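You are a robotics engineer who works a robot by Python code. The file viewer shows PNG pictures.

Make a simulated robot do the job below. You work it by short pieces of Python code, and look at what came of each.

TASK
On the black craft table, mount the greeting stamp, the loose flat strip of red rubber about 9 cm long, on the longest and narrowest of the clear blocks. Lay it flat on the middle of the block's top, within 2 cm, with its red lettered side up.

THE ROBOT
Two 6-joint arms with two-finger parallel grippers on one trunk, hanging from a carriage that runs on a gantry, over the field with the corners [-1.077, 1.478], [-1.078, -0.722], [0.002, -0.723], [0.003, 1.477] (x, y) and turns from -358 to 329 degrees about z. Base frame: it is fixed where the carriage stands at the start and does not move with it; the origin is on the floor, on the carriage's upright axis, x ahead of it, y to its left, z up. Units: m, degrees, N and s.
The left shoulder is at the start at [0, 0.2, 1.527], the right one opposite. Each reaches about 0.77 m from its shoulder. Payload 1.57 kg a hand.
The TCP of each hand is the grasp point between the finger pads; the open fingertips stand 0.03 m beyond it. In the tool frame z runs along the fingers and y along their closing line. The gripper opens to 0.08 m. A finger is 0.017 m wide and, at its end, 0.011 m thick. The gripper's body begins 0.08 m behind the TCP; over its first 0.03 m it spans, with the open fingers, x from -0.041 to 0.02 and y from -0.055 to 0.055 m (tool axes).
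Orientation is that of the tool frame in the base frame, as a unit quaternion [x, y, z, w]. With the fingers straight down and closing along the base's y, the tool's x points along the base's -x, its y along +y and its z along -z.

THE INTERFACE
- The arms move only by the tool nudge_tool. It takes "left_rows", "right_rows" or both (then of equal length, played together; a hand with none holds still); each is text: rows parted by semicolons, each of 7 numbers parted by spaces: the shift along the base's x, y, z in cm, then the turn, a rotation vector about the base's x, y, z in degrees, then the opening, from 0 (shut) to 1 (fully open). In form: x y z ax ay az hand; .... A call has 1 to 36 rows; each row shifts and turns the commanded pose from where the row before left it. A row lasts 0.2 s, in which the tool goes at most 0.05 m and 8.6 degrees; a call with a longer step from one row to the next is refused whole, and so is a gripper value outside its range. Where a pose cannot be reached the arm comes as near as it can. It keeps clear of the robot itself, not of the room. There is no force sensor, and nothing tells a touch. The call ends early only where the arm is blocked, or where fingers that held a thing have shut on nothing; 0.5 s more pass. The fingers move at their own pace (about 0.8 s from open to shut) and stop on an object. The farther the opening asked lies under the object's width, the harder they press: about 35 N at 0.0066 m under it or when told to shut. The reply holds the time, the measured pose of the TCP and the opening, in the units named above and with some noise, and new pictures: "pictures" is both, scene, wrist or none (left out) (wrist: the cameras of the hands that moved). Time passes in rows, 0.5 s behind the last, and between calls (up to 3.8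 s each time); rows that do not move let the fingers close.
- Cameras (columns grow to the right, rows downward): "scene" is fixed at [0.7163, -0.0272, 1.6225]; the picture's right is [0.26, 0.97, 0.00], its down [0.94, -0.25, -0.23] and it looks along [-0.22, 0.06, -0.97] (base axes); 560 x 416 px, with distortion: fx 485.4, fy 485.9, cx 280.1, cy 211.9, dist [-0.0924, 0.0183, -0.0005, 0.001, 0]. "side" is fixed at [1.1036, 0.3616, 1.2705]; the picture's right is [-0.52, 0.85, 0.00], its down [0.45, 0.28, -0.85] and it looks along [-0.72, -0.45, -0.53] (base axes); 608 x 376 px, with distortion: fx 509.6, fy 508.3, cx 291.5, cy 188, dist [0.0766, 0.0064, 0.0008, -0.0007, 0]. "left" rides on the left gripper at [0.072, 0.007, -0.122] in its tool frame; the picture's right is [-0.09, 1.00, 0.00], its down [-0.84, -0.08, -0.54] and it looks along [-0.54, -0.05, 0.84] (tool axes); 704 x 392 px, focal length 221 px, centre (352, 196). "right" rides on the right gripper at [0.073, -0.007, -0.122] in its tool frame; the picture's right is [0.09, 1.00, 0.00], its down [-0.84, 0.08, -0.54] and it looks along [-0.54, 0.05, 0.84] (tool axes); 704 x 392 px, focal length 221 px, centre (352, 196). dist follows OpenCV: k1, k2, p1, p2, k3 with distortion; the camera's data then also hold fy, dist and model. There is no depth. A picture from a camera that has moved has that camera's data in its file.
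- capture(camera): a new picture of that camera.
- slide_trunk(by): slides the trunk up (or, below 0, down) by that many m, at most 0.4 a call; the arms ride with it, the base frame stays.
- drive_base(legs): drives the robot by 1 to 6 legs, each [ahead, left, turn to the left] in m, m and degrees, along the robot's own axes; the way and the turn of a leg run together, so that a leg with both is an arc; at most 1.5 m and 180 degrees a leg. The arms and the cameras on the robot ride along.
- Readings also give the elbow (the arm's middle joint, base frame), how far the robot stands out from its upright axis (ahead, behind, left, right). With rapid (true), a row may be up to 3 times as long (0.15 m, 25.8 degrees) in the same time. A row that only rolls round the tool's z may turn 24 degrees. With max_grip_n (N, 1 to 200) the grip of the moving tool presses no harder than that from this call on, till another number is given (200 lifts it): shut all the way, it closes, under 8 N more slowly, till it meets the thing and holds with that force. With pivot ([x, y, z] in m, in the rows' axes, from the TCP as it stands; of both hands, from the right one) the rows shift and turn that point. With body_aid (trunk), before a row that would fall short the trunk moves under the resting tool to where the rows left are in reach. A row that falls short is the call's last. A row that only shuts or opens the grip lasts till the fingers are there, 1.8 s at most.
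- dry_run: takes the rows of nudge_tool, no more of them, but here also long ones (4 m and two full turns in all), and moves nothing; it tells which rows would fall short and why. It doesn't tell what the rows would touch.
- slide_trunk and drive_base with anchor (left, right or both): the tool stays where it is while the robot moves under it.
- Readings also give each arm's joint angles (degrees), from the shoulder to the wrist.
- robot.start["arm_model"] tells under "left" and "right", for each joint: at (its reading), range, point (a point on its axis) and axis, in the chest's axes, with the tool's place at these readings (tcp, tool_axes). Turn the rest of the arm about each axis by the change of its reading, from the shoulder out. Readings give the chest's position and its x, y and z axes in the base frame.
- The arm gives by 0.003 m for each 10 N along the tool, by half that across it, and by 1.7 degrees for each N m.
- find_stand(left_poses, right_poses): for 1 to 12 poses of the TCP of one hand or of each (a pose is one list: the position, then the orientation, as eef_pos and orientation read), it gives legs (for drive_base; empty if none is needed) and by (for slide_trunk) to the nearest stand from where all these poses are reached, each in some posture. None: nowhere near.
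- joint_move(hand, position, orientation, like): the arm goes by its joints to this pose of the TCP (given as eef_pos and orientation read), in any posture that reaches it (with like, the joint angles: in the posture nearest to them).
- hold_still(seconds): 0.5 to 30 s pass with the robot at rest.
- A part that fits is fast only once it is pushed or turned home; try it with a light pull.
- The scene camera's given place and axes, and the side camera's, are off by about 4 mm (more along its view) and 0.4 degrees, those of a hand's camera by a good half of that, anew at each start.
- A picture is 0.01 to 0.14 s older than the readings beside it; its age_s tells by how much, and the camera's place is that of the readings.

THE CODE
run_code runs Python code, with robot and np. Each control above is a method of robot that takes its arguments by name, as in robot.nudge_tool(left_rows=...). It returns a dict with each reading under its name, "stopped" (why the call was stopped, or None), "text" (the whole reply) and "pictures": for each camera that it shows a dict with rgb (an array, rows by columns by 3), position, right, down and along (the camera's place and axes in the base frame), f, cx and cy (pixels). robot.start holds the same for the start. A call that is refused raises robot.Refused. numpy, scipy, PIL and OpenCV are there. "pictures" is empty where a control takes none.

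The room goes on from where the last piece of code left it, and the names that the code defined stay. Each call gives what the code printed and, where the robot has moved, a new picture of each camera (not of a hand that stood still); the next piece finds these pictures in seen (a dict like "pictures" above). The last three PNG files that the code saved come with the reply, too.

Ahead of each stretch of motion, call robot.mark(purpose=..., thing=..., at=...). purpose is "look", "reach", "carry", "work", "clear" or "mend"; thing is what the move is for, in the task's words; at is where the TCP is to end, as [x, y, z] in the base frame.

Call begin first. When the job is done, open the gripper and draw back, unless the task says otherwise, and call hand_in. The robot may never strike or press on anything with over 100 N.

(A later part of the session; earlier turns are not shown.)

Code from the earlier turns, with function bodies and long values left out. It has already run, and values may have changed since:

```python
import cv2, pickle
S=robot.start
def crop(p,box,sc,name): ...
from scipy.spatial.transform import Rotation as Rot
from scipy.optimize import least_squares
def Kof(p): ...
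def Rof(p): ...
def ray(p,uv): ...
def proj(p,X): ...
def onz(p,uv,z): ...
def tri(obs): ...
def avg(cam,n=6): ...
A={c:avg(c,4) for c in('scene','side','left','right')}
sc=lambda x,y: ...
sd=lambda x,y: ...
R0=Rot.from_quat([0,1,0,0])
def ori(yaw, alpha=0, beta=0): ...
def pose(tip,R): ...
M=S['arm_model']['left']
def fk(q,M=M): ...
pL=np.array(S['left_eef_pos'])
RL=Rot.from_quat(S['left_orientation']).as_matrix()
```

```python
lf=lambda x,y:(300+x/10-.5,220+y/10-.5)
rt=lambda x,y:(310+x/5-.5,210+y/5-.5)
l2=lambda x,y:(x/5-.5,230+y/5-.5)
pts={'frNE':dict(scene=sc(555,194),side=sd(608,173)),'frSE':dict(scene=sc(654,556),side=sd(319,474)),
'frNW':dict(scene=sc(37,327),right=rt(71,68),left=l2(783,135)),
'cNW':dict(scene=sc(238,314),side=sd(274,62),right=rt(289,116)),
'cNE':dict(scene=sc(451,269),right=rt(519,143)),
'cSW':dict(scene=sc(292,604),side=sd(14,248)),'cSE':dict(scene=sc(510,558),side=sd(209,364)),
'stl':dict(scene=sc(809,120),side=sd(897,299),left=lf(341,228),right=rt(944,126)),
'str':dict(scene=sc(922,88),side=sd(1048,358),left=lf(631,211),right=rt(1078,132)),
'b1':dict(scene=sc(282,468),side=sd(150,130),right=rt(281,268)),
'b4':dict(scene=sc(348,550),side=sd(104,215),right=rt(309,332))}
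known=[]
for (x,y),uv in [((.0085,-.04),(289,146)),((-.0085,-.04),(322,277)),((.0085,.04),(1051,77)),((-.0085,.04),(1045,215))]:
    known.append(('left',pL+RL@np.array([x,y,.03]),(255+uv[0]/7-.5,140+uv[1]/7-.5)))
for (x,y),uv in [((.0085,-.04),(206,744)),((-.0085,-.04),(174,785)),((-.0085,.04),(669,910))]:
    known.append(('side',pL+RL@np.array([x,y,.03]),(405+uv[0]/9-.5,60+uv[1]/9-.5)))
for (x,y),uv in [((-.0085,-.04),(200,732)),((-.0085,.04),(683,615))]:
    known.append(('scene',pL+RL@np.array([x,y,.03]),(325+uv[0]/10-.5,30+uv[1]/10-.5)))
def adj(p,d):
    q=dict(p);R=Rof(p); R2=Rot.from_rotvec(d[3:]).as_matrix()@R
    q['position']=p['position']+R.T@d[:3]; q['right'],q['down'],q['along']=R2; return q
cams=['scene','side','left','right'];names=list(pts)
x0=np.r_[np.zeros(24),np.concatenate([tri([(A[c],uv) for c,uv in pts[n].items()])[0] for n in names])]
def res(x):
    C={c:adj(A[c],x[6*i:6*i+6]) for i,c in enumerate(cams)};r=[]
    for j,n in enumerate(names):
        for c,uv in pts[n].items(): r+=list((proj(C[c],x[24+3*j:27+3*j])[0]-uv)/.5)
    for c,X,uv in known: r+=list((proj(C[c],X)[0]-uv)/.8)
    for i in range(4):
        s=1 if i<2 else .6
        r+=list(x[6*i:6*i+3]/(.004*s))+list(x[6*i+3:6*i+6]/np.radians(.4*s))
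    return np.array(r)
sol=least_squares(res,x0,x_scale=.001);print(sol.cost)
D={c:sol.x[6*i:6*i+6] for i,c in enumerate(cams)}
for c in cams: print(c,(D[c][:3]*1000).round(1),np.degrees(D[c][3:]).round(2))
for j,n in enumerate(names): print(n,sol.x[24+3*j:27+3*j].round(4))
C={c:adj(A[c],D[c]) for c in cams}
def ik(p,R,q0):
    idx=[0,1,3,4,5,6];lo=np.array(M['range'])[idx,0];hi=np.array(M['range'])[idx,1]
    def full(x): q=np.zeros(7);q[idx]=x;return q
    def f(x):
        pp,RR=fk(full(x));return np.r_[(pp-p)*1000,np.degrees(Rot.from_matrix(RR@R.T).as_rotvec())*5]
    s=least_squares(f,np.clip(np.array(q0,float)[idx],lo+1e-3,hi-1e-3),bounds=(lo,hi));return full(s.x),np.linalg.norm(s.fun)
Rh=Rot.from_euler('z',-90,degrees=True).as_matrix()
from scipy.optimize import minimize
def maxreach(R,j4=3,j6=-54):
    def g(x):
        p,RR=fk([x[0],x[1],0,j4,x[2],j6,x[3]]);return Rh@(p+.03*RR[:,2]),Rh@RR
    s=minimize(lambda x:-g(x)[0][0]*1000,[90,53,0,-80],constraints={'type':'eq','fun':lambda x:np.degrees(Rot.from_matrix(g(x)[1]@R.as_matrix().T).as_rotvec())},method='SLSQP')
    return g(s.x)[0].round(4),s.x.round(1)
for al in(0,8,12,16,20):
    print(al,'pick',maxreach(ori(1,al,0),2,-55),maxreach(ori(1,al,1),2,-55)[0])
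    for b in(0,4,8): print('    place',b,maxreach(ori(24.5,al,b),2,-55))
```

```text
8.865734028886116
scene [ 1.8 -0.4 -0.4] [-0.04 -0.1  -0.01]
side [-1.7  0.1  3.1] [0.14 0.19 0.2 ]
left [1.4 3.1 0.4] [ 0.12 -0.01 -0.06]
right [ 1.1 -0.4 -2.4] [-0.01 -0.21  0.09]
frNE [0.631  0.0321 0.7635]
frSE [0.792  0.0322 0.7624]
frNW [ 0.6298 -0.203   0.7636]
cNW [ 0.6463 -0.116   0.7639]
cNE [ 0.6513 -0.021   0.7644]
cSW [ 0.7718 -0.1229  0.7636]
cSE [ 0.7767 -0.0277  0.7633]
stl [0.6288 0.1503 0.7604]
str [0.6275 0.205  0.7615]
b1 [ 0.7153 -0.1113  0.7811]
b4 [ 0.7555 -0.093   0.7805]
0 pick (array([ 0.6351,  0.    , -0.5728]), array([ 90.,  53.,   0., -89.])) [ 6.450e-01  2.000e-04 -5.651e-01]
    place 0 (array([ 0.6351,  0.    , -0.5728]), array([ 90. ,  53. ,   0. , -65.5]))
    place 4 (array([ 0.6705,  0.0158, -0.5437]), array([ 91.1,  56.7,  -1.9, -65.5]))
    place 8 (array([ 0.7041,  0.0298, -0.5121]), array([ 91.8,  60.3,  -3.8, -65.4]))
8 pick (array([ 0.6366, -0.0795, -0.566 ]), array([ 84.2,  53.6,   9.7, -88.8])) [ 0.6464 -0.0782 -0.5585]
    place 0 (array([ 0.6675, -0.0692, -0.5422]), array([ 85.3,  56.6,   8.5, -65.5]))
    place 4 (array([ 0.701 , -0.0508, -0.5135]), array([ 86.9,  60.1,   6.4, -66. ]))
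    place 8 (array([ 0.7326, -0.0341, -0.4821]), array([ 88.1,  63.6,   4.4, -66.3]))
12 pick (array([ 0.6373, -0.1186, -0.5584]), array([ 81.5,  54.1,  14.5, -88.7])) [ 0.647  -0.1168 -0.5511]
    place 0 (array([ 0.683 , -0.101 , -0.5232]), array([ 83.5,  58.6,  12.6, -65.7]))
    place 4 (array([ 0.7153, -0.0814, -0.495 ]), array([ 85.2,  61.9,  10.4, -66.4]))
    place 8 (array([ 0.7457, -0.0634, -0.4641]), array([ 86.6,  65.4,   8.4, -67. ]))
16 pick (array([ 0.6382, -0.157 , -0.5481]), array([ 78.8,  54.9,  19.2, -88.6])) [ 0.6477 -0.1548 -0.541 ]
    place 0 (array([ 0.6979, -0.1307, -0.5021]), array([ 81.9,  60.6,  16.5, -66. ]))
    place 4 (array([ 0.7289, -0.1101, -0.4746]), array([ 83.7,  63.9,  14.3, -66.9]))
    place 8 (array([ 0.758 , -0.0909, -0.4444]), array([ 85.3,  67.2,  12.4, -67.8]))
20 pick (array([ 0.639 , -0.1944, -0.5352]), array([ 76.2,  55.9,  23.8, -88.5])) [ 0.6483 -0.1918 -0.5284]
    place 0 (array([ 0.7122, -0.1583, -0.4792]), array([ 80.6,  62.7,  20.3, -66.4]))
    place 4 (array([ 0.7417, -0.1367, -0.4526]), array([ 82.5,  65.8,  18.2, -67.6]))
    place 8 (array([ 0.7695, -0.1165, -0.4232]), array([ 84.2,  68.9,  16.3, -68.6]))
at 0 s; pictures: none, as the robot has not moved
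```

```python
def redmask(p,box,up=6):
    x0,y0,x1,y1=box
    im=cv2.resize(p['rgb'][y0:y1,x0:x1].astype(np.float32),None,fx=up,fy=up,interpolation=cv2.INTER_CUBIC)
    r=im[...,0]; core=(r-im[...,1]>50)
    th=(np.median(r[core])+np.percentile(r,15))/2
    m=((r>th)&(r-im[...,1]>20)).astype(np.uint8)
    cs,_=cv2.findContours(m,cv2.RETR_EXTERNAL,cv2.CHAIN_APPROX_NONE);c=max(cs,key=cv2.contourArea)[:,0]
    return (c+.5)/up-.5+(x0,y0)
for c,box in[('scene',(340,230,420,280)),('side',(315,295,400,345)),('left',(315,230,385,260)),('right',(480,228,540,255))]:
    o=np.array([onz(C[c],uv,.761)[:2] for uv in redmask(C[c],box)])
    print(c,cv2.minAreaRect((o*1000).astype(np.float32)))
robot.mark(purpose='reach',thing='greeting stamp',at=[0.644,0.177,0.788])
r=robot.drive_base(legs=[[-0.1395,0.1410,-90]])
print(r['text'])
```

```text
scene ((642.8247680664062, 176.4973907470703), (31.799144744873047, 84.78849029541016), 2.183906316757202)
side ((642.9762573242188, 177.66146850585938), (31.948150634765625, 84.61022186279297), 1.0711750984191895)
left ((643.0738525390625, 176.35414123535156), (34.13186264038086, 85.71430206298828), 2.2380619049072266)
right ((644.2147216796875, 177.6048583984375), (33.76887512207031, 86.78942108154297), 0.3971715271472931)
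t: 4.4
left_eef_pos: [0.1905, -0.2347, 0.9413]
left_orientation: [0.72, 0.694, 0.0, 0.0]
left_gripper_width: 0.0797
left_joint angles: [0.8, 47.1, 0.0, 2.3, 0.0, -49.4, -0.8]
left_elbow: [0.195, -0.0757, 1.346]
right_eef_pos: [-0.1852, -0.2455, 0.9694]
right_orientation: [0.72, 0.694, 0.001, 0.0]
right_gripper_width: 0.08
right_joint angles: [-4.0, 49.9, 0.0, 5.1, 0.0, -55.0, 4.0]
right_elbow: [-0.1866, -0.0716, 1.3603]
trunk travel left (down, up): [-0.607, 0.029]
robot x, y, heading: [-0.0002, 0.1773, -92.1]
stands out: [0.467, 0.094, 0.264, 0.267]
chest position: [-0.0001, 0.1733, 1.5272]
chest axes: [[-0.037, -0.9993, 0.0001], [0.9993, -0.037, 0.0], [0.0, 0.0001, 1.0]]
cut short: leg 1
at 4 s; pictures: scene, right, left, side
```

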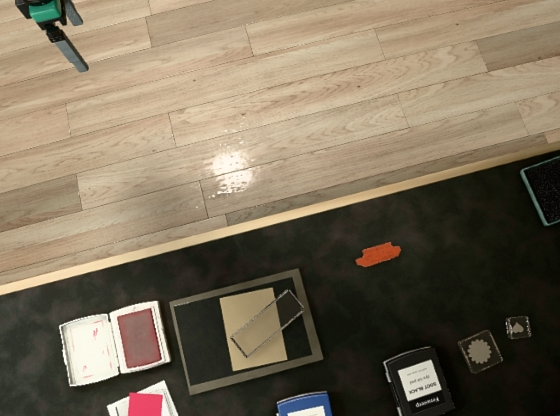

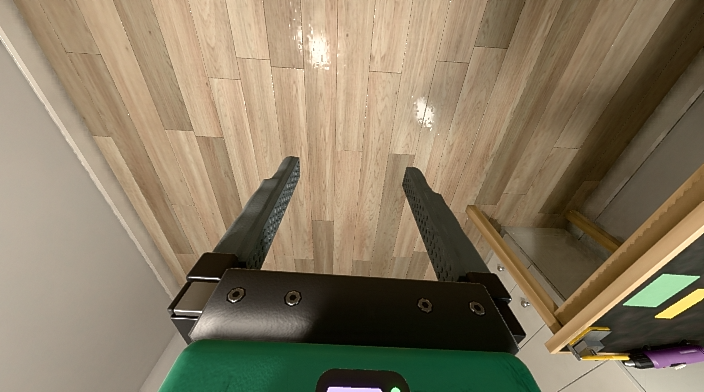

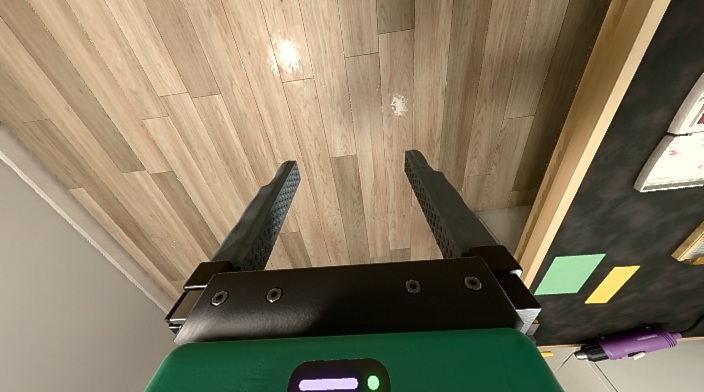

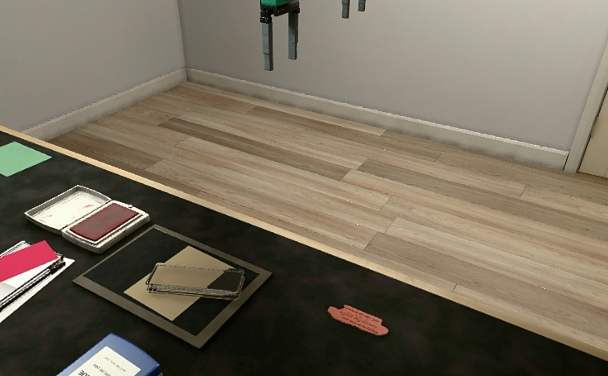

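```python
def state(n=10,cam='left'):
    rs=[robot.capture(camera=cam) for i in range(n)]
    ps=[r['pictures'][cam] for r in rs]
    p=dict(ps[-1]); p['rgb']=np.mean([q['rgb'].astype(float) for q in ps],0).round().astype(np.uint8)
    for k in('position','right','down','along'): p[k]=np.mean([q[k] for q in ps],0)
    s=dict(pic=p)
    if 'left_eef_pos' in rs[0]:
        s.update(p=np.mean([r['left_eef_pos'] for r in rs],0),sd=np.std([r['left_eef_pos'] for r in rs],0),R=Rot.from_quat([r['left_orientation'] for r in rs]).mean(),
          q=np.mean([r['left_joint angles'] for r in rs],0),cp=np.mean([r['chest position'] for r in rs],0),cR=np.mean([r['chest axes'] for r in rs],0).T,w=np.mean([r['left_gripper_width'] for r in rs]),t=rs[-1]['t'])
    return s
s1=state(10);print({k:v for k,v in s1.items() if k!='pic'})
def wfk(s,q):
    p,R=fk(q);return s['cp']+s['cR']@p,Rot.from_matrix(s['cR']@R)
print('model-meas',wfk(s1,s1['q'])[0]-s1['p'])
def solve_xy(s,tipxy,R,j4,q0):
    def full(x): return np.array([x[0],x[1],0,j4,x[2],x[3],x[4]])
    def f(x):
        p,RR=wfk(s,full(x));t=p+.03*RR.as_matrix()[:,2]
        return np.r_[(t[:2]-tipxy)*1000,np.degrees((RR*R.inv()).as_rotvec())*5]
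    o=least_squares(f,np.array(q0,float)[[0,1,4,5,6]]);return full(o.x)
qg=solve_xy(s1,[.642,.177],ori(1.5,0,.9),2.3,[90,53,0,2,0,-55,-90]);print(qg,wfk(s1,qg)[0])
def ease(n,a=.2):
    t=(np.arange(n)+.5)/n;v=np.minimum(1,np.minimum(t,1-t)/a);return np.r_[0,np.cumsum(v)/v.sum()]
def jrows(s,qa,qb,n,h0,h1):
    u=ease(n);ps=[wfk(s,qa+(qb-qa)*k) for k in u];rows=[]
    for i in range(n):
        d=(ps[i+1][0]-ps[i][0])*100;a=np.degrees((ps[i+1][1]*ps[i][1].inv()).as_rotvec())
        rows.append(' '.join('%.4f'%v for v in[*d,*a,h0+(h1-h0)*u[i+1]]))
    return ';'.join(rows)
rows=jrows(s1,s1['q'],qg,19,1,.6)
d=robot.dry_run(left_rows=rows);print(d['text'])
if 'every row' in d['text']:
    r=robot.nudge_tool(left_rows=rows);print(r['text'])
```

```text
{}
Traceback (most recent call last):
  File "code8", line 15, in <module>
    print('model-meas',wfk(s1,s1['q'])[0]-s1['p'])
                              ~~^^^^^
KeyError: 'q'
at 4 s; pictures: none, as the robot has not moved
```

```python
print(robot.capture(camera='left')['text'])
def rd(r): return dict(p=np.array(r['left_eef_pos']),R=Rot.from_quat(r['left_orientation']),q=np.array(r['left_joint angles']),cp=np.array(r['chest position']),cR=np.array(r['chest axes']).T,w=r['left_gripper_width'])
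s1.update(rd(r))
print('model-meas',wfk(s1,s1['q'])[0]-s1['p'])
s1['cp']=np.array([0.0,0.1745,1.5268])
def solve_xy(s,tipxy,R,j4,q0):
    def full(x): return np.array([x[0],x[1],0,j4,x[2],x[3],x[4]])
    def f(x):
        p,RR=wfk(s,full(x));t=p+.03*RR.as_matrix()[:,2]
        return np.r_[(t[:2]-tipxy)*1000,np.degrees((RR*R.inv()).as_rotvec())*5]
    o=least_squares(f,np.array(q0,float)[[0,1,4,5,6]]);return full(o.x)
qg=solve_xy(s1,[.642,.177],ori(1.5,0,.9),2.3,[90,53,0,2,0,-55,-90]);print(qg,wfk(s1,qg)[0])
def ease(n,a=.2):
    t=(np.arange(n)+.5)/n;v=np.minimum(1,np.minimum(t,1-t)/a);return np.r_[0,np.cumsum(v)/v.sum()]
def jrows(s,qa,qb,n,h0,h1):
    u=ease(n);ps=[wfk(s,qa+(qb-qa)*k) for k in u];rows=[]
    for i in range(n):
        d=(ps[i+1][0]-ps[i][0])*100;a=np.degrees((ps[i+1][1]*ps[i][1].inv()).as_rotvec())
        rows.append(' '.join('%.4f'%v for v in[*d,*a,h0+(h1-h0)*u[i+1]]))
    return ';'.join(rows)
rows=jrows(s1,s1['q'],qg,19,1,.6)
d=robot.dry_run(left_rows=rows);print(d['text'])
if 'every row' in d['text']:
    r=robot.nudge_tool(left_rows=rows);print(r['text'])
```

```text
taken
model-meas [-0.00044963 -0.00070131  0.00090754]
[ 9.34054338e+01  5.34268287e+01  0.00000000e+00  2.30000000e+00
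 -1.01022498e-02 -5.48236853e+01 -8.97792974e+01] [0.64152894 0.17698766 0.9882192 ]
every row is in reach
t: 8.7
left_eef_pos: [0.6412, 0.1769, 0.9874]
left_orientation: [0.699, 0.715, 0.006, 0.006]
left_gripper_width: 0.0489
left_joint angles: [93.5, 53.6, 0.0, 1.7, 0.2, -54.3, -90.2]
left_elbow: [0.466, 0.1716, 1.3762]
right_eef_pos: [-0.1853, -0.2453, 0.9694]
right_orientation: [0.72, 0.694, 0.001, 0.0]
right_gripper_width: 0.08
right_joint angles: [-4.0, 49.9, 0.0, 5.1, 0.0, -55.0, 4.0]
right_elbow: [-0.1866, -0.0716, 1.3603]
left joints allow a turn about the tool's z of: [80.0, -260.0]
trunk travel left (down, up): [-0.607, 0.029]
robot x, y, heading: [-0.0002, 0.1774, -92.1]
stands out: [0.467, 0.124, 0.681, 0.267]
chest position: [-0.0001, 0.1734, 1.5272]
chest axes: [[-0.0373, -0.9993, 0.0], [0.9993, -0.0373, 0.0], [0.0, 0.0, 1.0]]
at 9 s; pictures: scene, left, side
```

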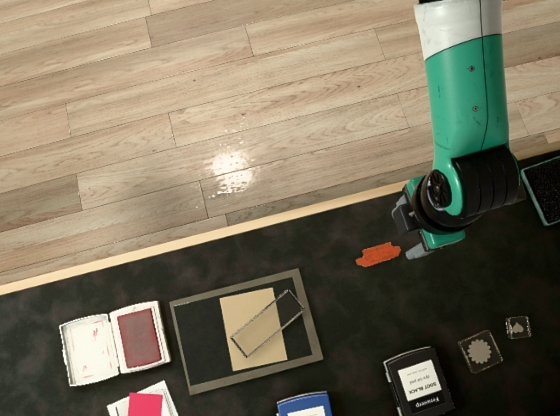

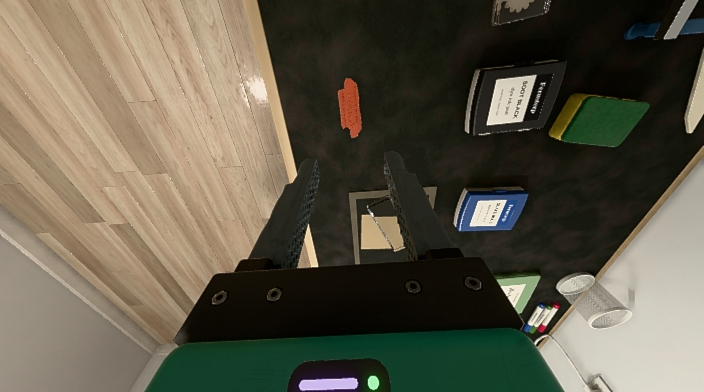

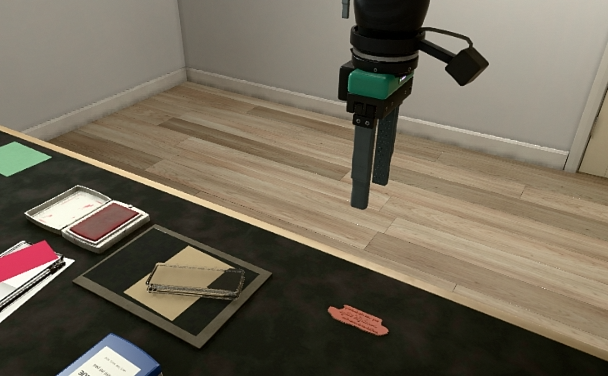

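```python
s2=state(8);s2.update(rd(r));s2['side']=avg('side',5);s2['scene']=avg('scene',5)
print({k:v for k,v in s2['pic'].items() if k!='rgb'})
r=robot.slide_trunk(by=-0.175);print(r['text'])
s3=state(8);s3.update(rd(r));s3['side']=avg('side',5);s3['scene']=avg('scene',5)
print({k:v for k,v in s3['pic'].items() if k!='rgb'})
crop(s2['pic'],(290,60,450,270),5,'a.png')
crop(s3['pic'],(280,60,440,270),5,'b.png')
crop(s3['side'],(310,260,410,350),10,'c.png')
```

```text
{'position': array([0.6453, 0.249 , 1.1087]), 'right': array([ 0.9974, -0.0701,  0.018 ]), 'down': array([-0.0686, -0.8376,  0.542 ]), 'along': array([-0.023 , -0.5418, -0.8402]), 'f': 220.6, 'cx': 352.0, 'cy': 196.0, 'age_s': 0.039}
t: 11.5
left_eef_pos: [0.64, 0.1776, 0.8136]
left_orientation: [0.698, 0.716, 0.006, 0.007]
left_gripper_width: 0.0489
left_joint angles: [93.5, 53.6, 0.0, 1.7, 0.1, -54.3, -90.1]
left_elbow: [0.4661, 0.1718, 1.2]
right_eef_pos: [-0.186, -0.2458, 0.7964]
right_orientation: [0.72, 0.694, 0.001, 0.0]
right_gripper_width: 0.08
right_joint angles: [-4.0, 49.9, 0.0, 5.3, 0.0, -55.2, 4.0]
right_elbow: [-0.1915, -0.0711, 1.1815]
trunk travel left (down, up): [-0.432, 0.204]
robot x, y, heading: [-0.0002, 0.1774, -92.1]
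stands out: [0.467, 0.124, 0.681, 0.267]
chest position: [-0.0005, 0.1747, 1.3525]
chest axes: [[-0.0372, -0.9993, 0.0], [0.9993, -0.0372, 0.0], [0.0, 0.0, 1.0]]
{'position': array([0.6446, 0.2497, 0.933 ]), 'right': array([ 0.9975, -0.0677,  0.0177]), 'down': array([-0.0664, -0.8382,  0.5413]), 'along': array([-0.0218, -0.5411, -0.8407]), 'f': 220.6, 'cx': 352.0, 'cy': 196.0, 'age_s': 0.049}
at 11 s; pictures: scene, right, left, side, a.png, b.png, c.png
```

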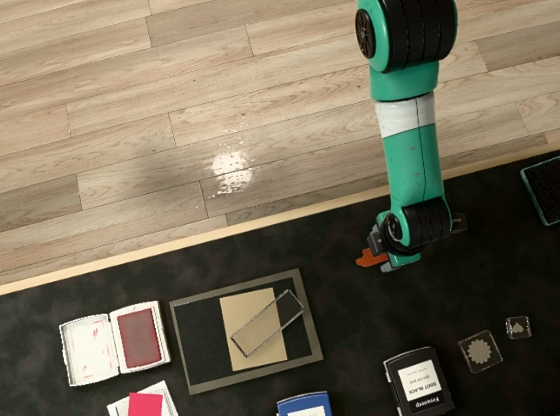

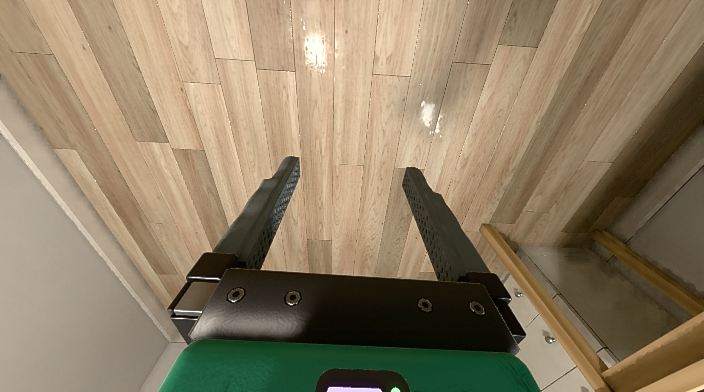

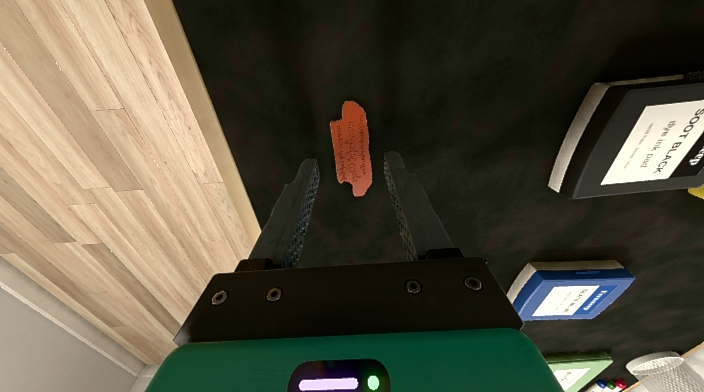

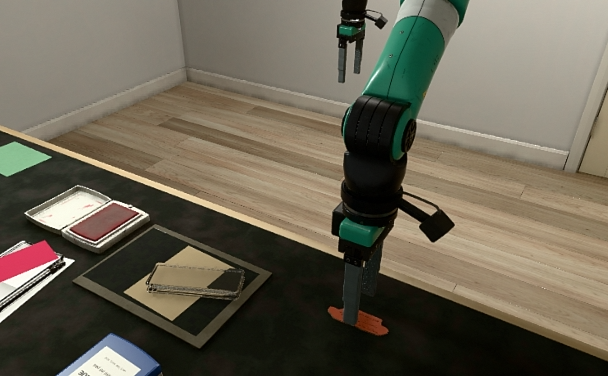

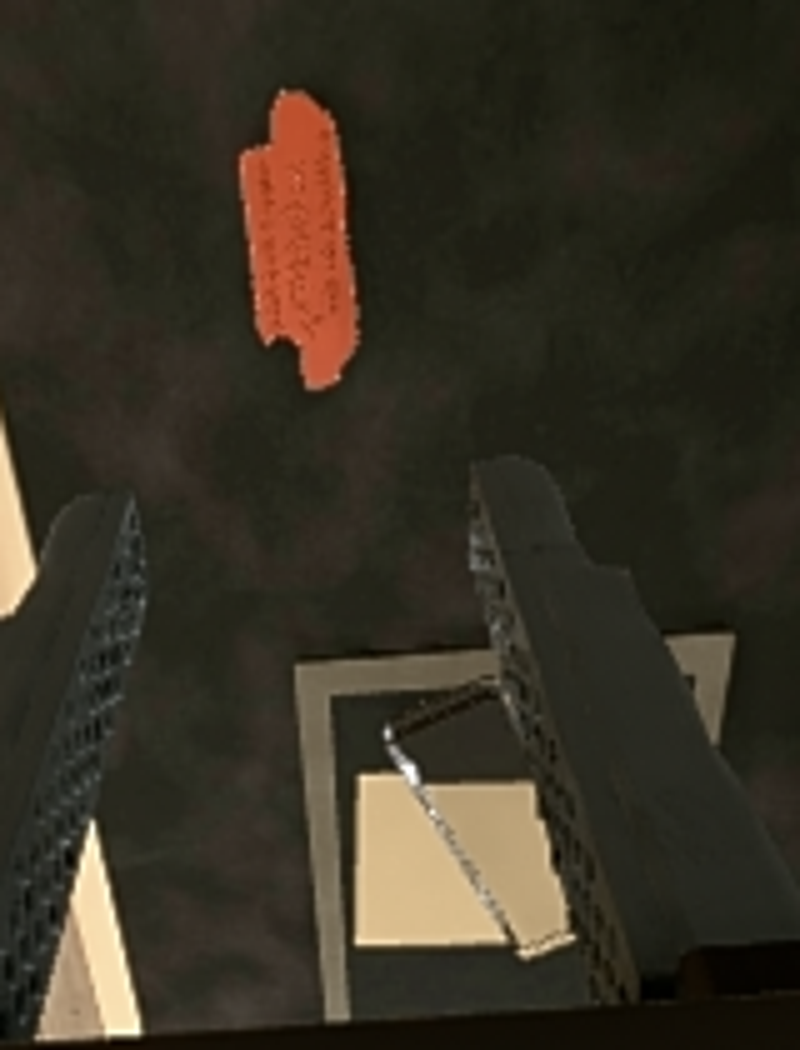

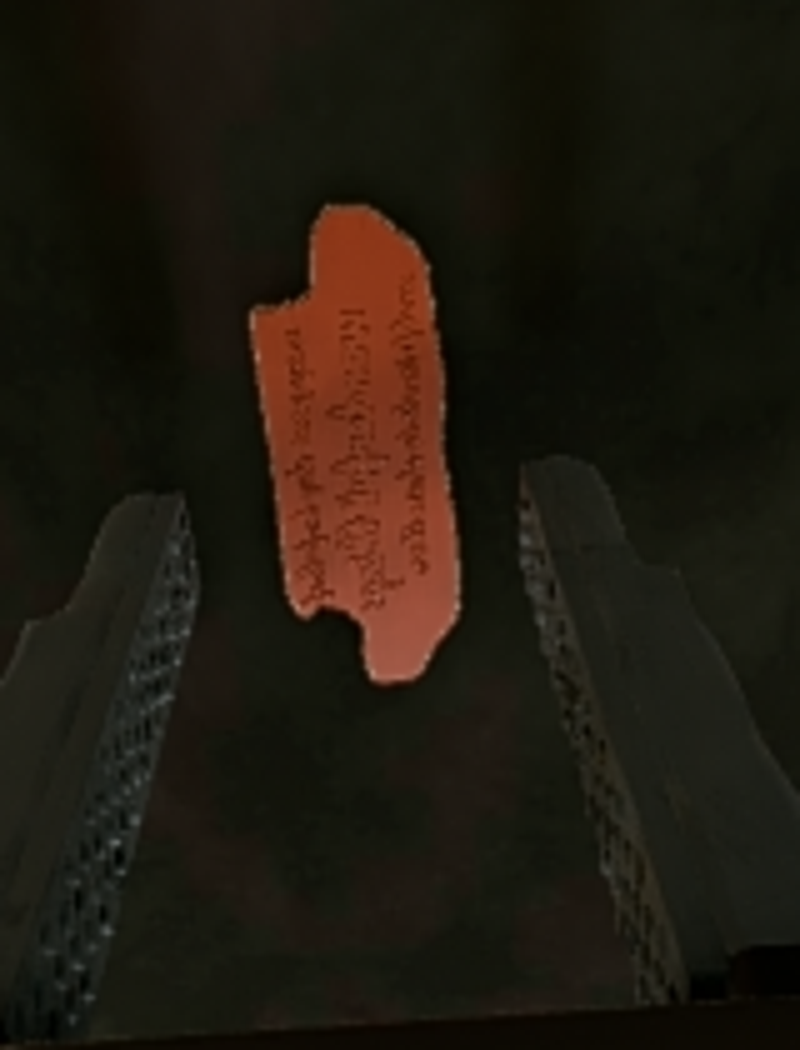

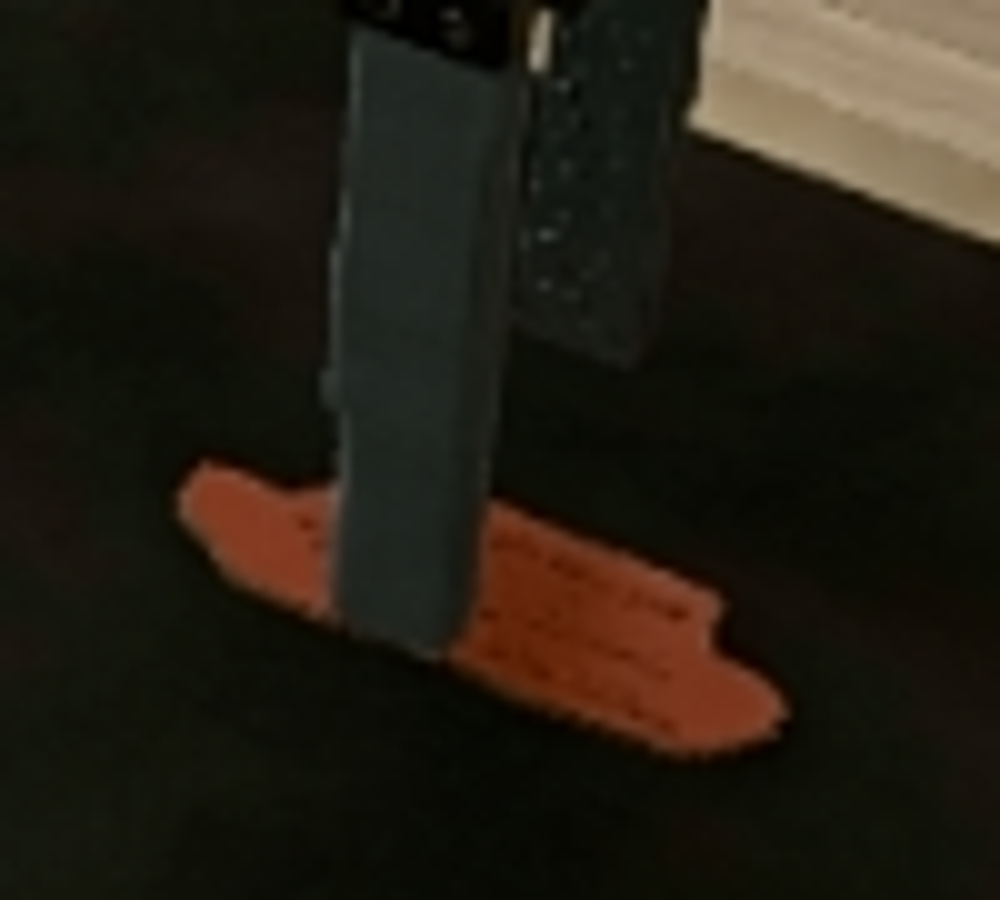

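```python
s3b=state(16);s3['pic']=s3b['pic'];s3['side']=avg('side',16)
print({k:v for k,v in s3['pic'].items() if k!='rgb'})
def gam(p,g=.5): return (255*(p['rgb']/255.)**g).astype(np.uint8)
crop(gam(s3['pic']),(300,95,410,205),10,'a.png')
crop(gam(s3['side']),(310,260,410,350),10,'b.png')
c3=adj(s3['pic'],D['left']);c2=dict(c3);c2['rgb']=s2['pic']['rgb'];c2['position']=c3['position']+[0,0,.175]
# plane sweep on the table's mottling
def ortho(p,xs,ys,z):
    X,Y=np.meshgrid(xs,ys);uv=proj(p,np.c_[X.ravel(),Y.ravel(),np.full(X.size,z)]).astype(np.float32).reshape(*X.shape,2)
    return cv2.remap(p['rgb'].astype(np.float32),uv[...,0],uv[...,1],cv2.INTER_CUBIC)
def bp(a,s1=1.5,s2=7): a=a.sum(2);return cv2.GaussianBlur(a,(0,0),s1)-cv2.GaussianBlur(a,(0,0),s2)
def sweep(pa,pb,xr,yr,zs,st=.001,**k):
    xs=np.arange(*xr,st);ys=np.arange(*yr,st)
    sc_=[np.corrcoef(bp(ortho(pa,xs,ys,z),**k).ravel(),bp(ortho(pb,xs,ys,z),**k).ravel())[0,1] for z in zs]
    return round(zs[np.argmax(sc_)],4),round(max(sc_),3)
zs=np.arange(.745,.775,.00025)
for xr,yr in[((.70,.78),(.12,.28)),((.69,.80),(.22,.32)),((.545,.60),(.14,.30)),((.72,.80),(.06,.14))]:
    print('table',xr,yr,sweep(c2,c3,xr,yr,zs))
print('stamp',sweep(c2,c3,(.62,.665),(.128,.226),zs,st=.0005,s1=3,s2=12))
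o2=redmask(c2,(330,70,370,145));o3=redmask(c3,(322,92,380,204))
for z in(.757,.759,.761,.763):
    out=[]
    for c,o in((c2,o2),(c3,o3)):
        w=(np.array([onz(c,uv,z)[:2] for uv in o])*1000).astype(np.float32);m=cv2.moments(w)
        out.append(np.round([m['m10']/m['m00'],m['m01']/m['m00'],*cv2.minAreaRect(w)[1],cv2.minAreaRect(w)[2]],2))
    print(z,*out)
```

```text
{'position': array([0.6446, 0.2497, 0.933 ]), 'right': array([ 0.9975, -0.0677,  0.0177]), 'down': array([-0.0664, -0.8382,  0.5413]), 'along': array([-0.0218, -0.5411, -0.8407]), 'f': 220.6, 'cx': 352.0, 'cy': 196.0, 'age_s': 0.049}
table (0.7, 0.78) (0.12, 0.28) (np.float64(0.757), np.float64(0.493))
table (0.69, 0.8) (0.22, 0.32) (np.float64(0.7582), np.float64(0.107))
table (0.545, 0.6) (0.14, 0.3) (np.float64(0.769), np.float64(0.65))
table (0.72, 0.8) (0.06, 0.14) (np.float64(0.758), np.float64(0.29))
stamp (np.float64(0.7587), np.float64(0.964))
0.757 [644.2  175.4   32.37  86.5    0.96] [644.57 174.76  31.94  85.98   0.77]
0.759 [644.21 175.8   32.18  86.01   0.96] [644.59 175.57  31.58  85.01   0.77]
0.761 [644.22 176.21  32.    85.52   0.96] [644.6  176.38  31.22  84.04   0.77]
0.763 [644.22 176.61  31.82  85.03   0.96] [644.61 177.19  30.86  83.07   0.77]
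at 11 s; pictures: a.png, b.png
```

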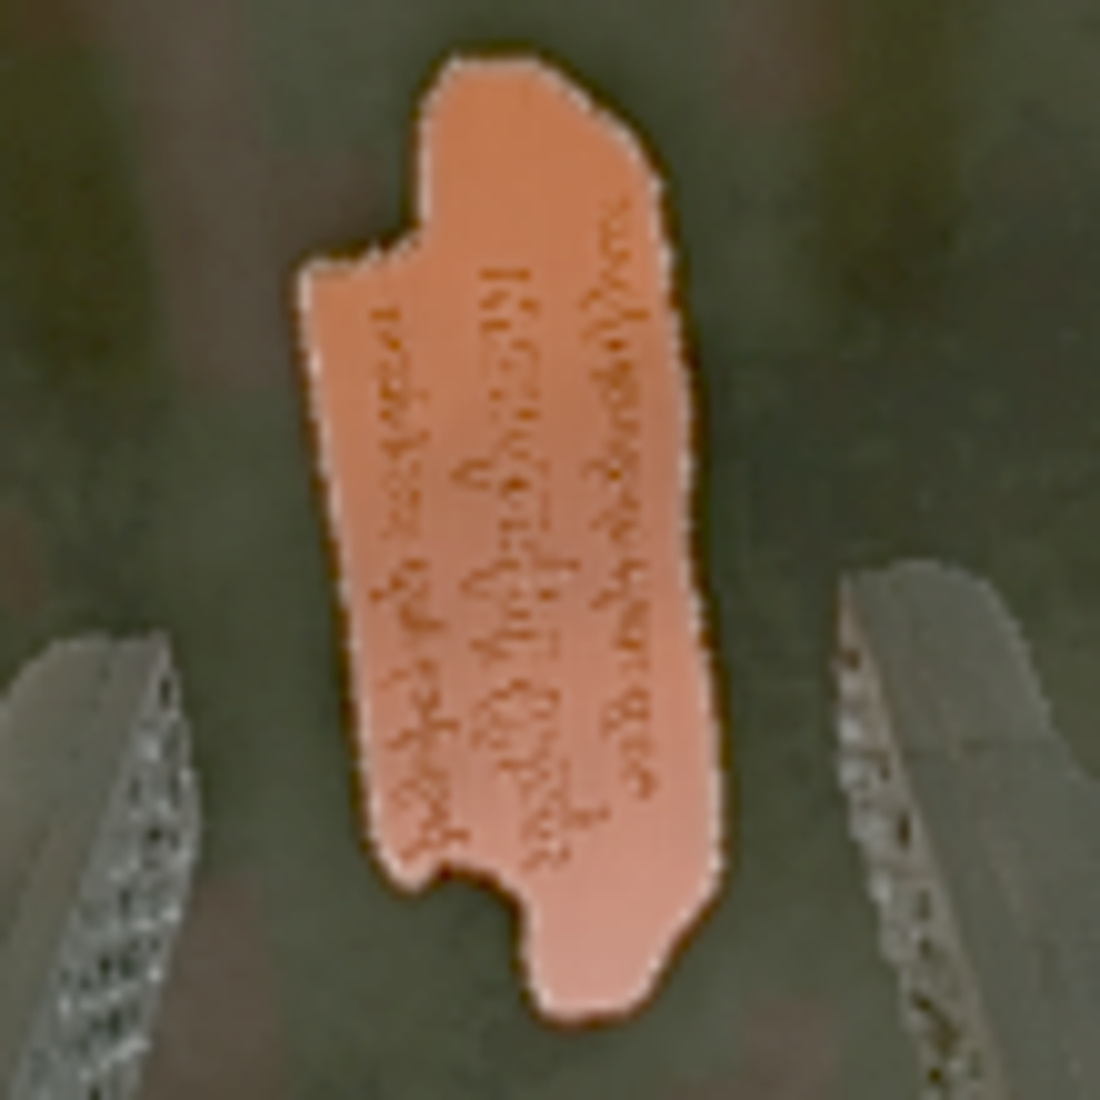

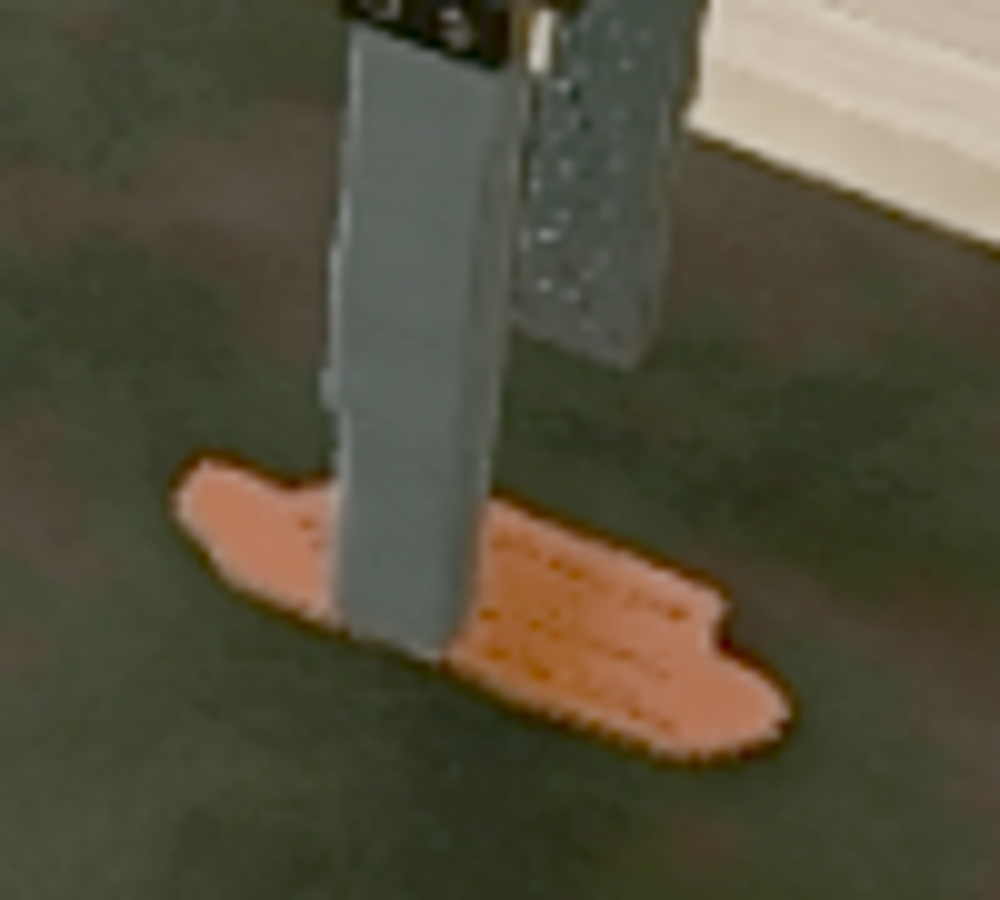

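```python
sd3=adj(s3['side'],D['side'])
h=lambda x,y:(300+x/10-.5,95+y/10-.5); g=lambda x,y:(310+x/10-.5,260+y/10-.5)
for n,a,b in[('tip near +y',(164,633),(634,369)),('tip near -y',(200,822),(514,320)),('stamp corner +y',(298,265),(728,603)),('stamp notch',(424,238),(716,650)),('stamp end',(455,58),(775,685)),('stamp -y end',(545,1014),(212,457))]:
    print(n,tri([(c3,h(*a)),(sd3,g(*b))]))
print('far tip',[onz(c3,h(*a),.7825).round(4) for a in[(842,578),(838,755)]])
# height of the same stamp corners from the start views
for n,a,b in[('stamp corner +y',(298,265),lf(631,211))]:
    print(n,tri([(c3,h(*a)),(C['left'],b)]))
# table plane from hand + side / hand + scene
zs=np.arange(.750,.768,.00025)
for nm,cb in[('side',C['side']),('scene',C['scene']),('left0',C['left'])]:
    print(nm,'stamp',sweep(cb,c3,(.62,.665),(.128,.226),zs,st=.0005,s1=3,s2=12))
    for xr,yr in[((.68,.77),(.08,.28)),((.575,.61),(.10,.30)),((.58,.72),(.24,.33))]:
        print('   table',xr,yr,sweep(cb,c3,xr,yr,zs,s1=2.5,s2=8))
print('scene/side stamp',sweep(C['scene'],C['side'],(.62,.665),(.128,.226),zs,st=.0005,s1=3,s2=12))
for xr,yr in[((.68,.77),(.06,.20)),((.575,.61),(.10,.30)),((.58,.70),(.24,.30)),((.58,.75),(.05,.115))]:
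    print('   table',xr,yr,sweep(C['scene'],C['side'],xr,yr,zs,s1=2.5,s2=8))
```

```text
tip near +y (array([0.6182, 0.1859, 0.7852]), [array([-0., -1.]), array([-0.4, -0.3])])
tip near -y (array([0.6183, 0.1692, 0.7847]), [array([-0. ,  0.3]), array([0.1, 0.2])])
stamp corner +y (array([0.6287, 0.2056, 0.7622]), [array([-0.2, -1.3]), array([-0.7, -0.3])])
stamp notch (array([0.6384, 0.2076, 0.7637]), [array([-0.3, -1.8]), array([-0.9, -0.5])])
stamp end (array([0.642 , 0.2186, 0.7658]), [array([0.1, 0.5]), array([0.2, 0.1])])
stamp -y end (array([0.6432, 0.137 , 0.7641]), [array([ 0.1, -0.4]), array([-0.2, -0.2])])
far tip [array([0.6674, 0.1845, 0.7825]), array([0.6673, 0.1702, 0.7825])]
stamp corner +y (array([0.6285, 0.2047, 0.761 ]), [array([-0.2, -0.5]), array([-0.2,  0.1])])
side stamp (np.float64(0.7622), np.float64(0.922))
   table (0.68, 0.77) (0.08, 0.28) (np.float64(0.7592), np.float64(0.106))
   table (0.575, 0.61) (0.1, 0.3) (np.float64(0.762), np.float64(0.467))
   table (0.58, 0.72) (0.24, 0.33) (np.float64(0.76), np.float64(0.138))
scene stamp (np.float64(0.7617), np.float64(0.938))
   table (0.68, 0.77) (0.08, 0.28) (np.float64(0.7597), np.float64(0.36))
   table (0.575, 0.61) (0.1, 0.3) (np.float64(0.7582), np.float64(0.414))
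   table (0.58, 0.72) (0.24, 0.33) (np.float64(0.7595), np.float64(0.258))
left0 stamp (np.float64(0.7607), np.float64(0.883))
   table (0.68, 0.77) (0.08, 0.28) (np.float64(0.763), np.float64(0.168))
   table (0.575, 0.61) (0.1, 0.3) (np.float64(0.7572), np.float64(0.44))
   table (0.58, 0.72) (0.24, 0.33) (np.float64(0.767), np.float64(0.069))
scene/side stamp (np.float64(0.7612), np.float64(0.954))
   table (0.68, 0.77) (0.06, 0.2) (np.float64(0.7592), np.float64(0.495))
   table (0.575, 0.61) (0.1, 0.3) (np.float64(0.7587), np.float64(0.97))
   table (0.58, 0.7) (0.24, 0.3) (np.float64(0.7592), np.float64(0.69))
   table (0.58, 0.75) (0.05, 0.115) (np.float64(0.7585), np.float64(0.979))
at 11 s; pictures: none, as the robot has not moved
```

```python
r=robot.slide_trunk(by=-0.025);print(r['text'])
s4=state(10);s4.update(rd(r));s4['side']=avg('side',12)
print({k:v for k,v in s4['pic'].items() if k!='rgb'})
crop(gam(s4['pic']),(300,105,410,215),10,'a.png')
crop(gam(s4['side']),(310,260,410,350),10,'b.png')
# how far did the hand really sink? stamp outline scale, and the gripper's shift in the side picture
o4=redmask(s4['pic'],(322,95,383,220))
for dz in(.023,.024,.025,.026):
    c4=dict(c3);c4['position']=c3['position']-[0,0,dz]
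    w=(np.array([onz(c4,uv,.760)[:2] for uv in o4])*1000).astype(np.float32);m=cv2.moments(w)
    print(dz,np.round([m['m10']/m['m00'],m['m01']/m['m00'],*cv2.minAreaRect(w)[1],cv2.minAreaRect(w)[2]],2))
```

```text
t: 12.7
left_eef_pos: [0.6396, 0.1767, 0.789]
left_orientation: [0.698, 0.716, 0.004, 0.004]
left_gripper_width: 0.0492
left_joint angles: [93.5, 54.1, 0.0, 1.1, 0.1, -54.6, -90.1]
left_elbow: [0.4668, 0.1738, 1.1791]
right_eef_pos: [-0.1854, -0.244, 0.7699]
right_orientation: [0.72, 0.694, 0.001, 0.0]
right_gripper_width: 0.08
right_joint angles: [-4.1, 49.8, 0.0, 5.2, 0.0, -55.0, 4.1]
right_elbow: [-0.194, -0.0686, 1.1557]
trunk travel left (down, up): [-0.407, 0.229]
robot x, y, heading: [-0.0002, 0.1774, -92.1]
stands out: [0.466, 0.124, 0.682, 0.267]
chest position: [-0.0016, 0.175, 1.3269]
chest axes: [[-0.0373, -0.9993, 0.0], [0.9993, -0.0373, 0.0001], [-0.0001, 0.0, 1.0]]
{'position': array([0.6459, 0.2495, 0.9112]), 'right': array([ 0.9976, -0.0684,  0.0111]), 'down': array([-0.0635, -0.8375,  0.5427]), 'along': array([-0.0278, -0.5421, -0.8398]), 'f': 220.6, 'cx': 352.0, 'cy': 196.0, 'age_s': 0.025}
0.023 [644.8  176.11  31.06  84.58   0.91]
0.024 [644.81 176.58  30.86  84.03   0.91]
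0.025 [644.81 177.05  30.65  83.47   0.91]
0.026 [644.82 177.51  30.45  82.91   0.91]
at 13 s; pictures: scene, right, left, side, a.png, b.png
```

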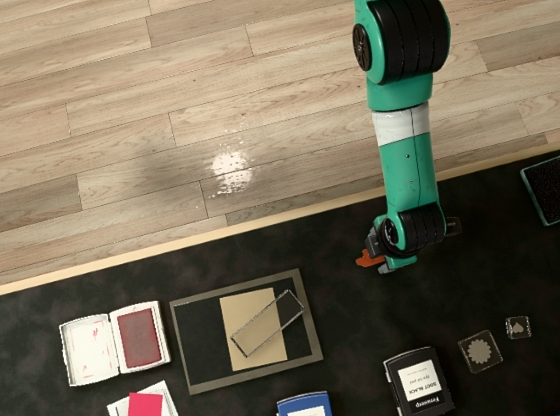

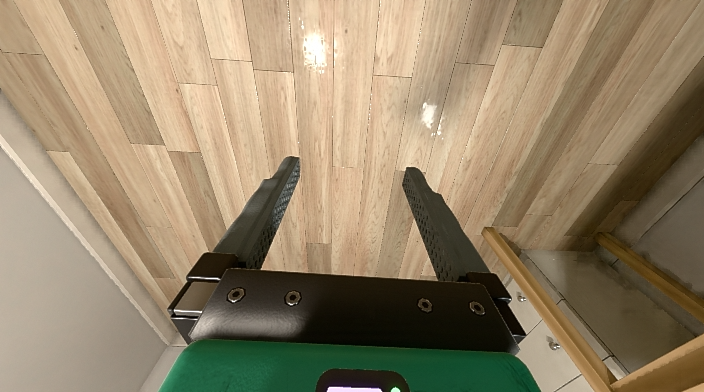

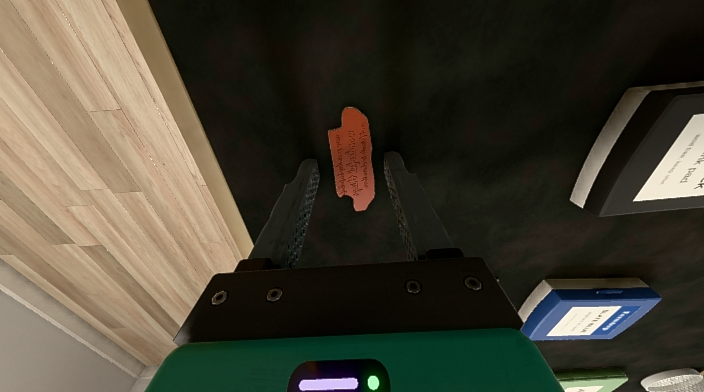

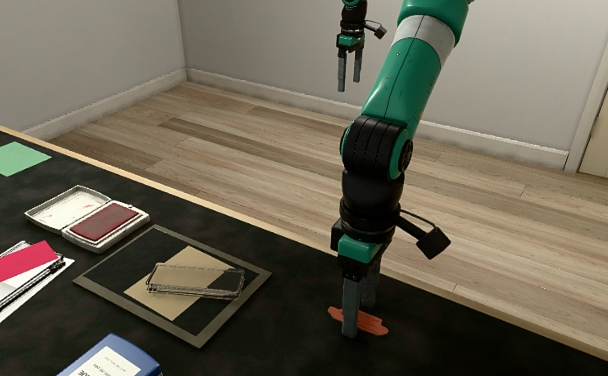

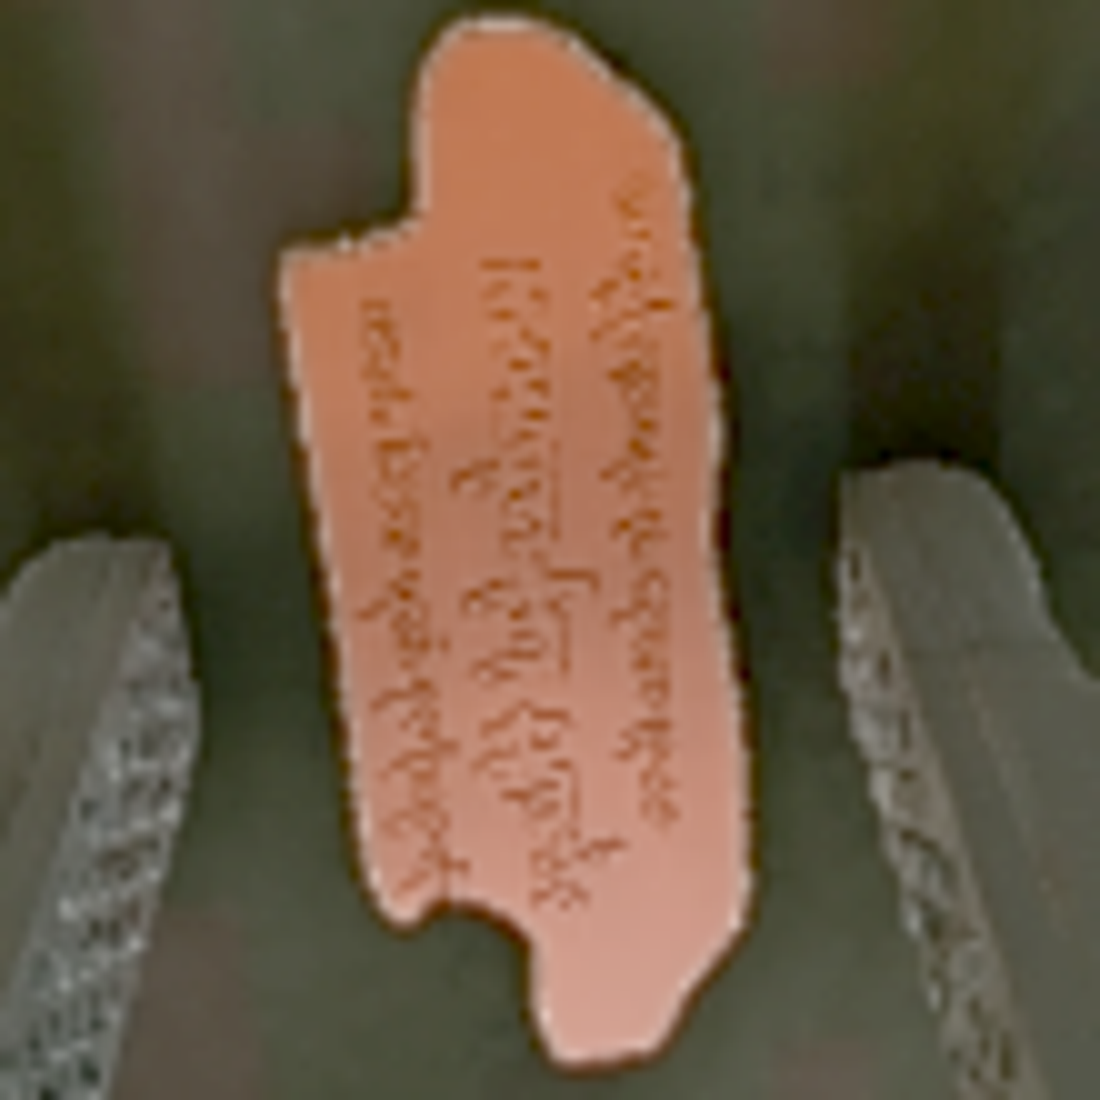

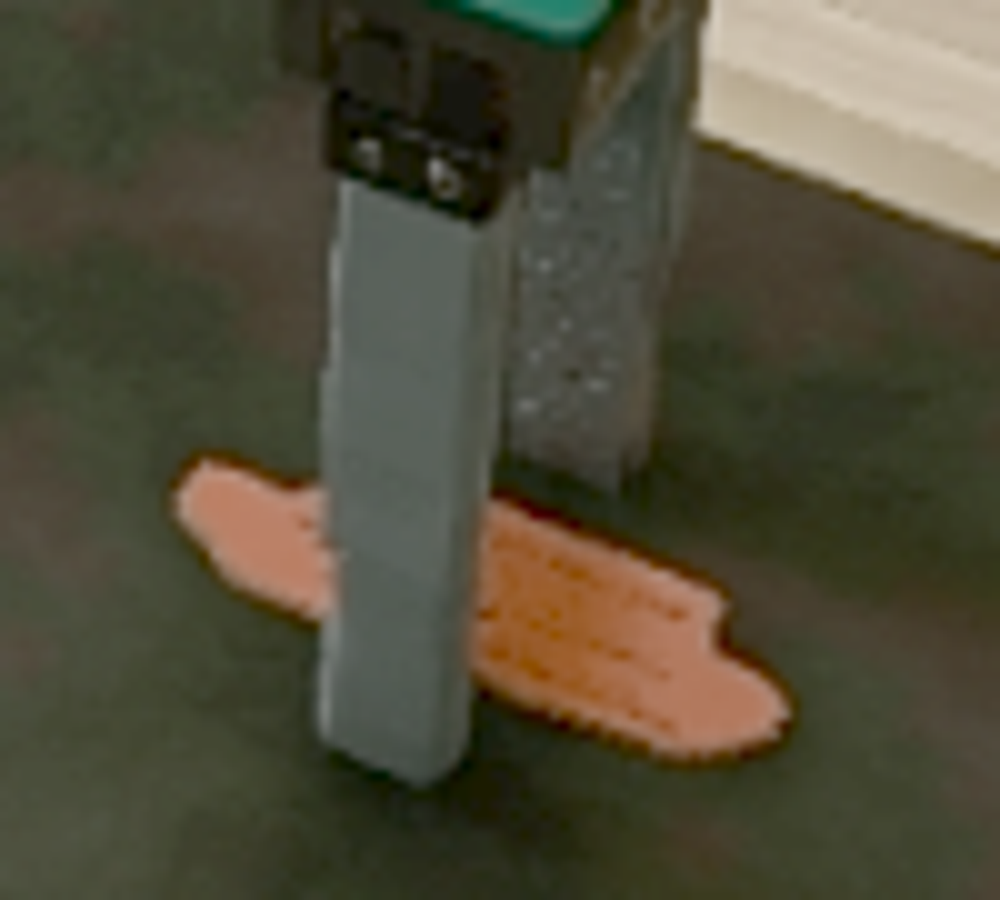

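```python
r=robot.nudge_tool(left_rows="0 0 0 0 0 0 0",max_grip_n=10);print(r['text'])
s5=state(8);s5.update(rd(r));s5['side']=avg('side',8)
crop(gam(s5['pic']),(300,105,410,215),10,'a.png')
crop(gam(s5['side']),(310,260,410,350),10,'b.png')
```

```text
t: 14.9
left_eef_pos: [0.6395, 0.1771, 0.7894]
left_orientation: [0.699, 0.716, 0.0, 0.001]
left_gripper_width: 0.0296
left_joint angles: [93.5, 53.2, 0.0, 3.4, 0.1, -56.6, -90.0]
left_elbow: [0.4622, 0.1729, 1.1744]
right_eef_pos: [-0.1854, -0.2451, 0.7714]
right_orientation: [0.72, 0.694, 0.001, 0.0]
right_gripper_width: 0.08
right_joint angles: [-4.1, 49.9, 0.0, 5.1, 0.0, -55.0, 4.1]
right_elbow: [-0.1891, -0.0731, 1.1578]
left joints allow a turn about the tool's z of: [80.0, -260.0]
trunk travel left (down, up): [-0.407, 0.229]
robot x, y, heading: [-0.0003, 0.1773, -92.1]
stands out: [0.467, 0.124, 0.681, 0.267]
chest position: [-0.0008, 0.1739, 1.3278]
chest axes: [[-0.0373, -0.9993, 0.0002], [0.9993, -0.0373, -0.0005], [0.0005, 0.0002, 1.0]]
at 15 s; pictures: scene, left, side, a.png, b.png
```

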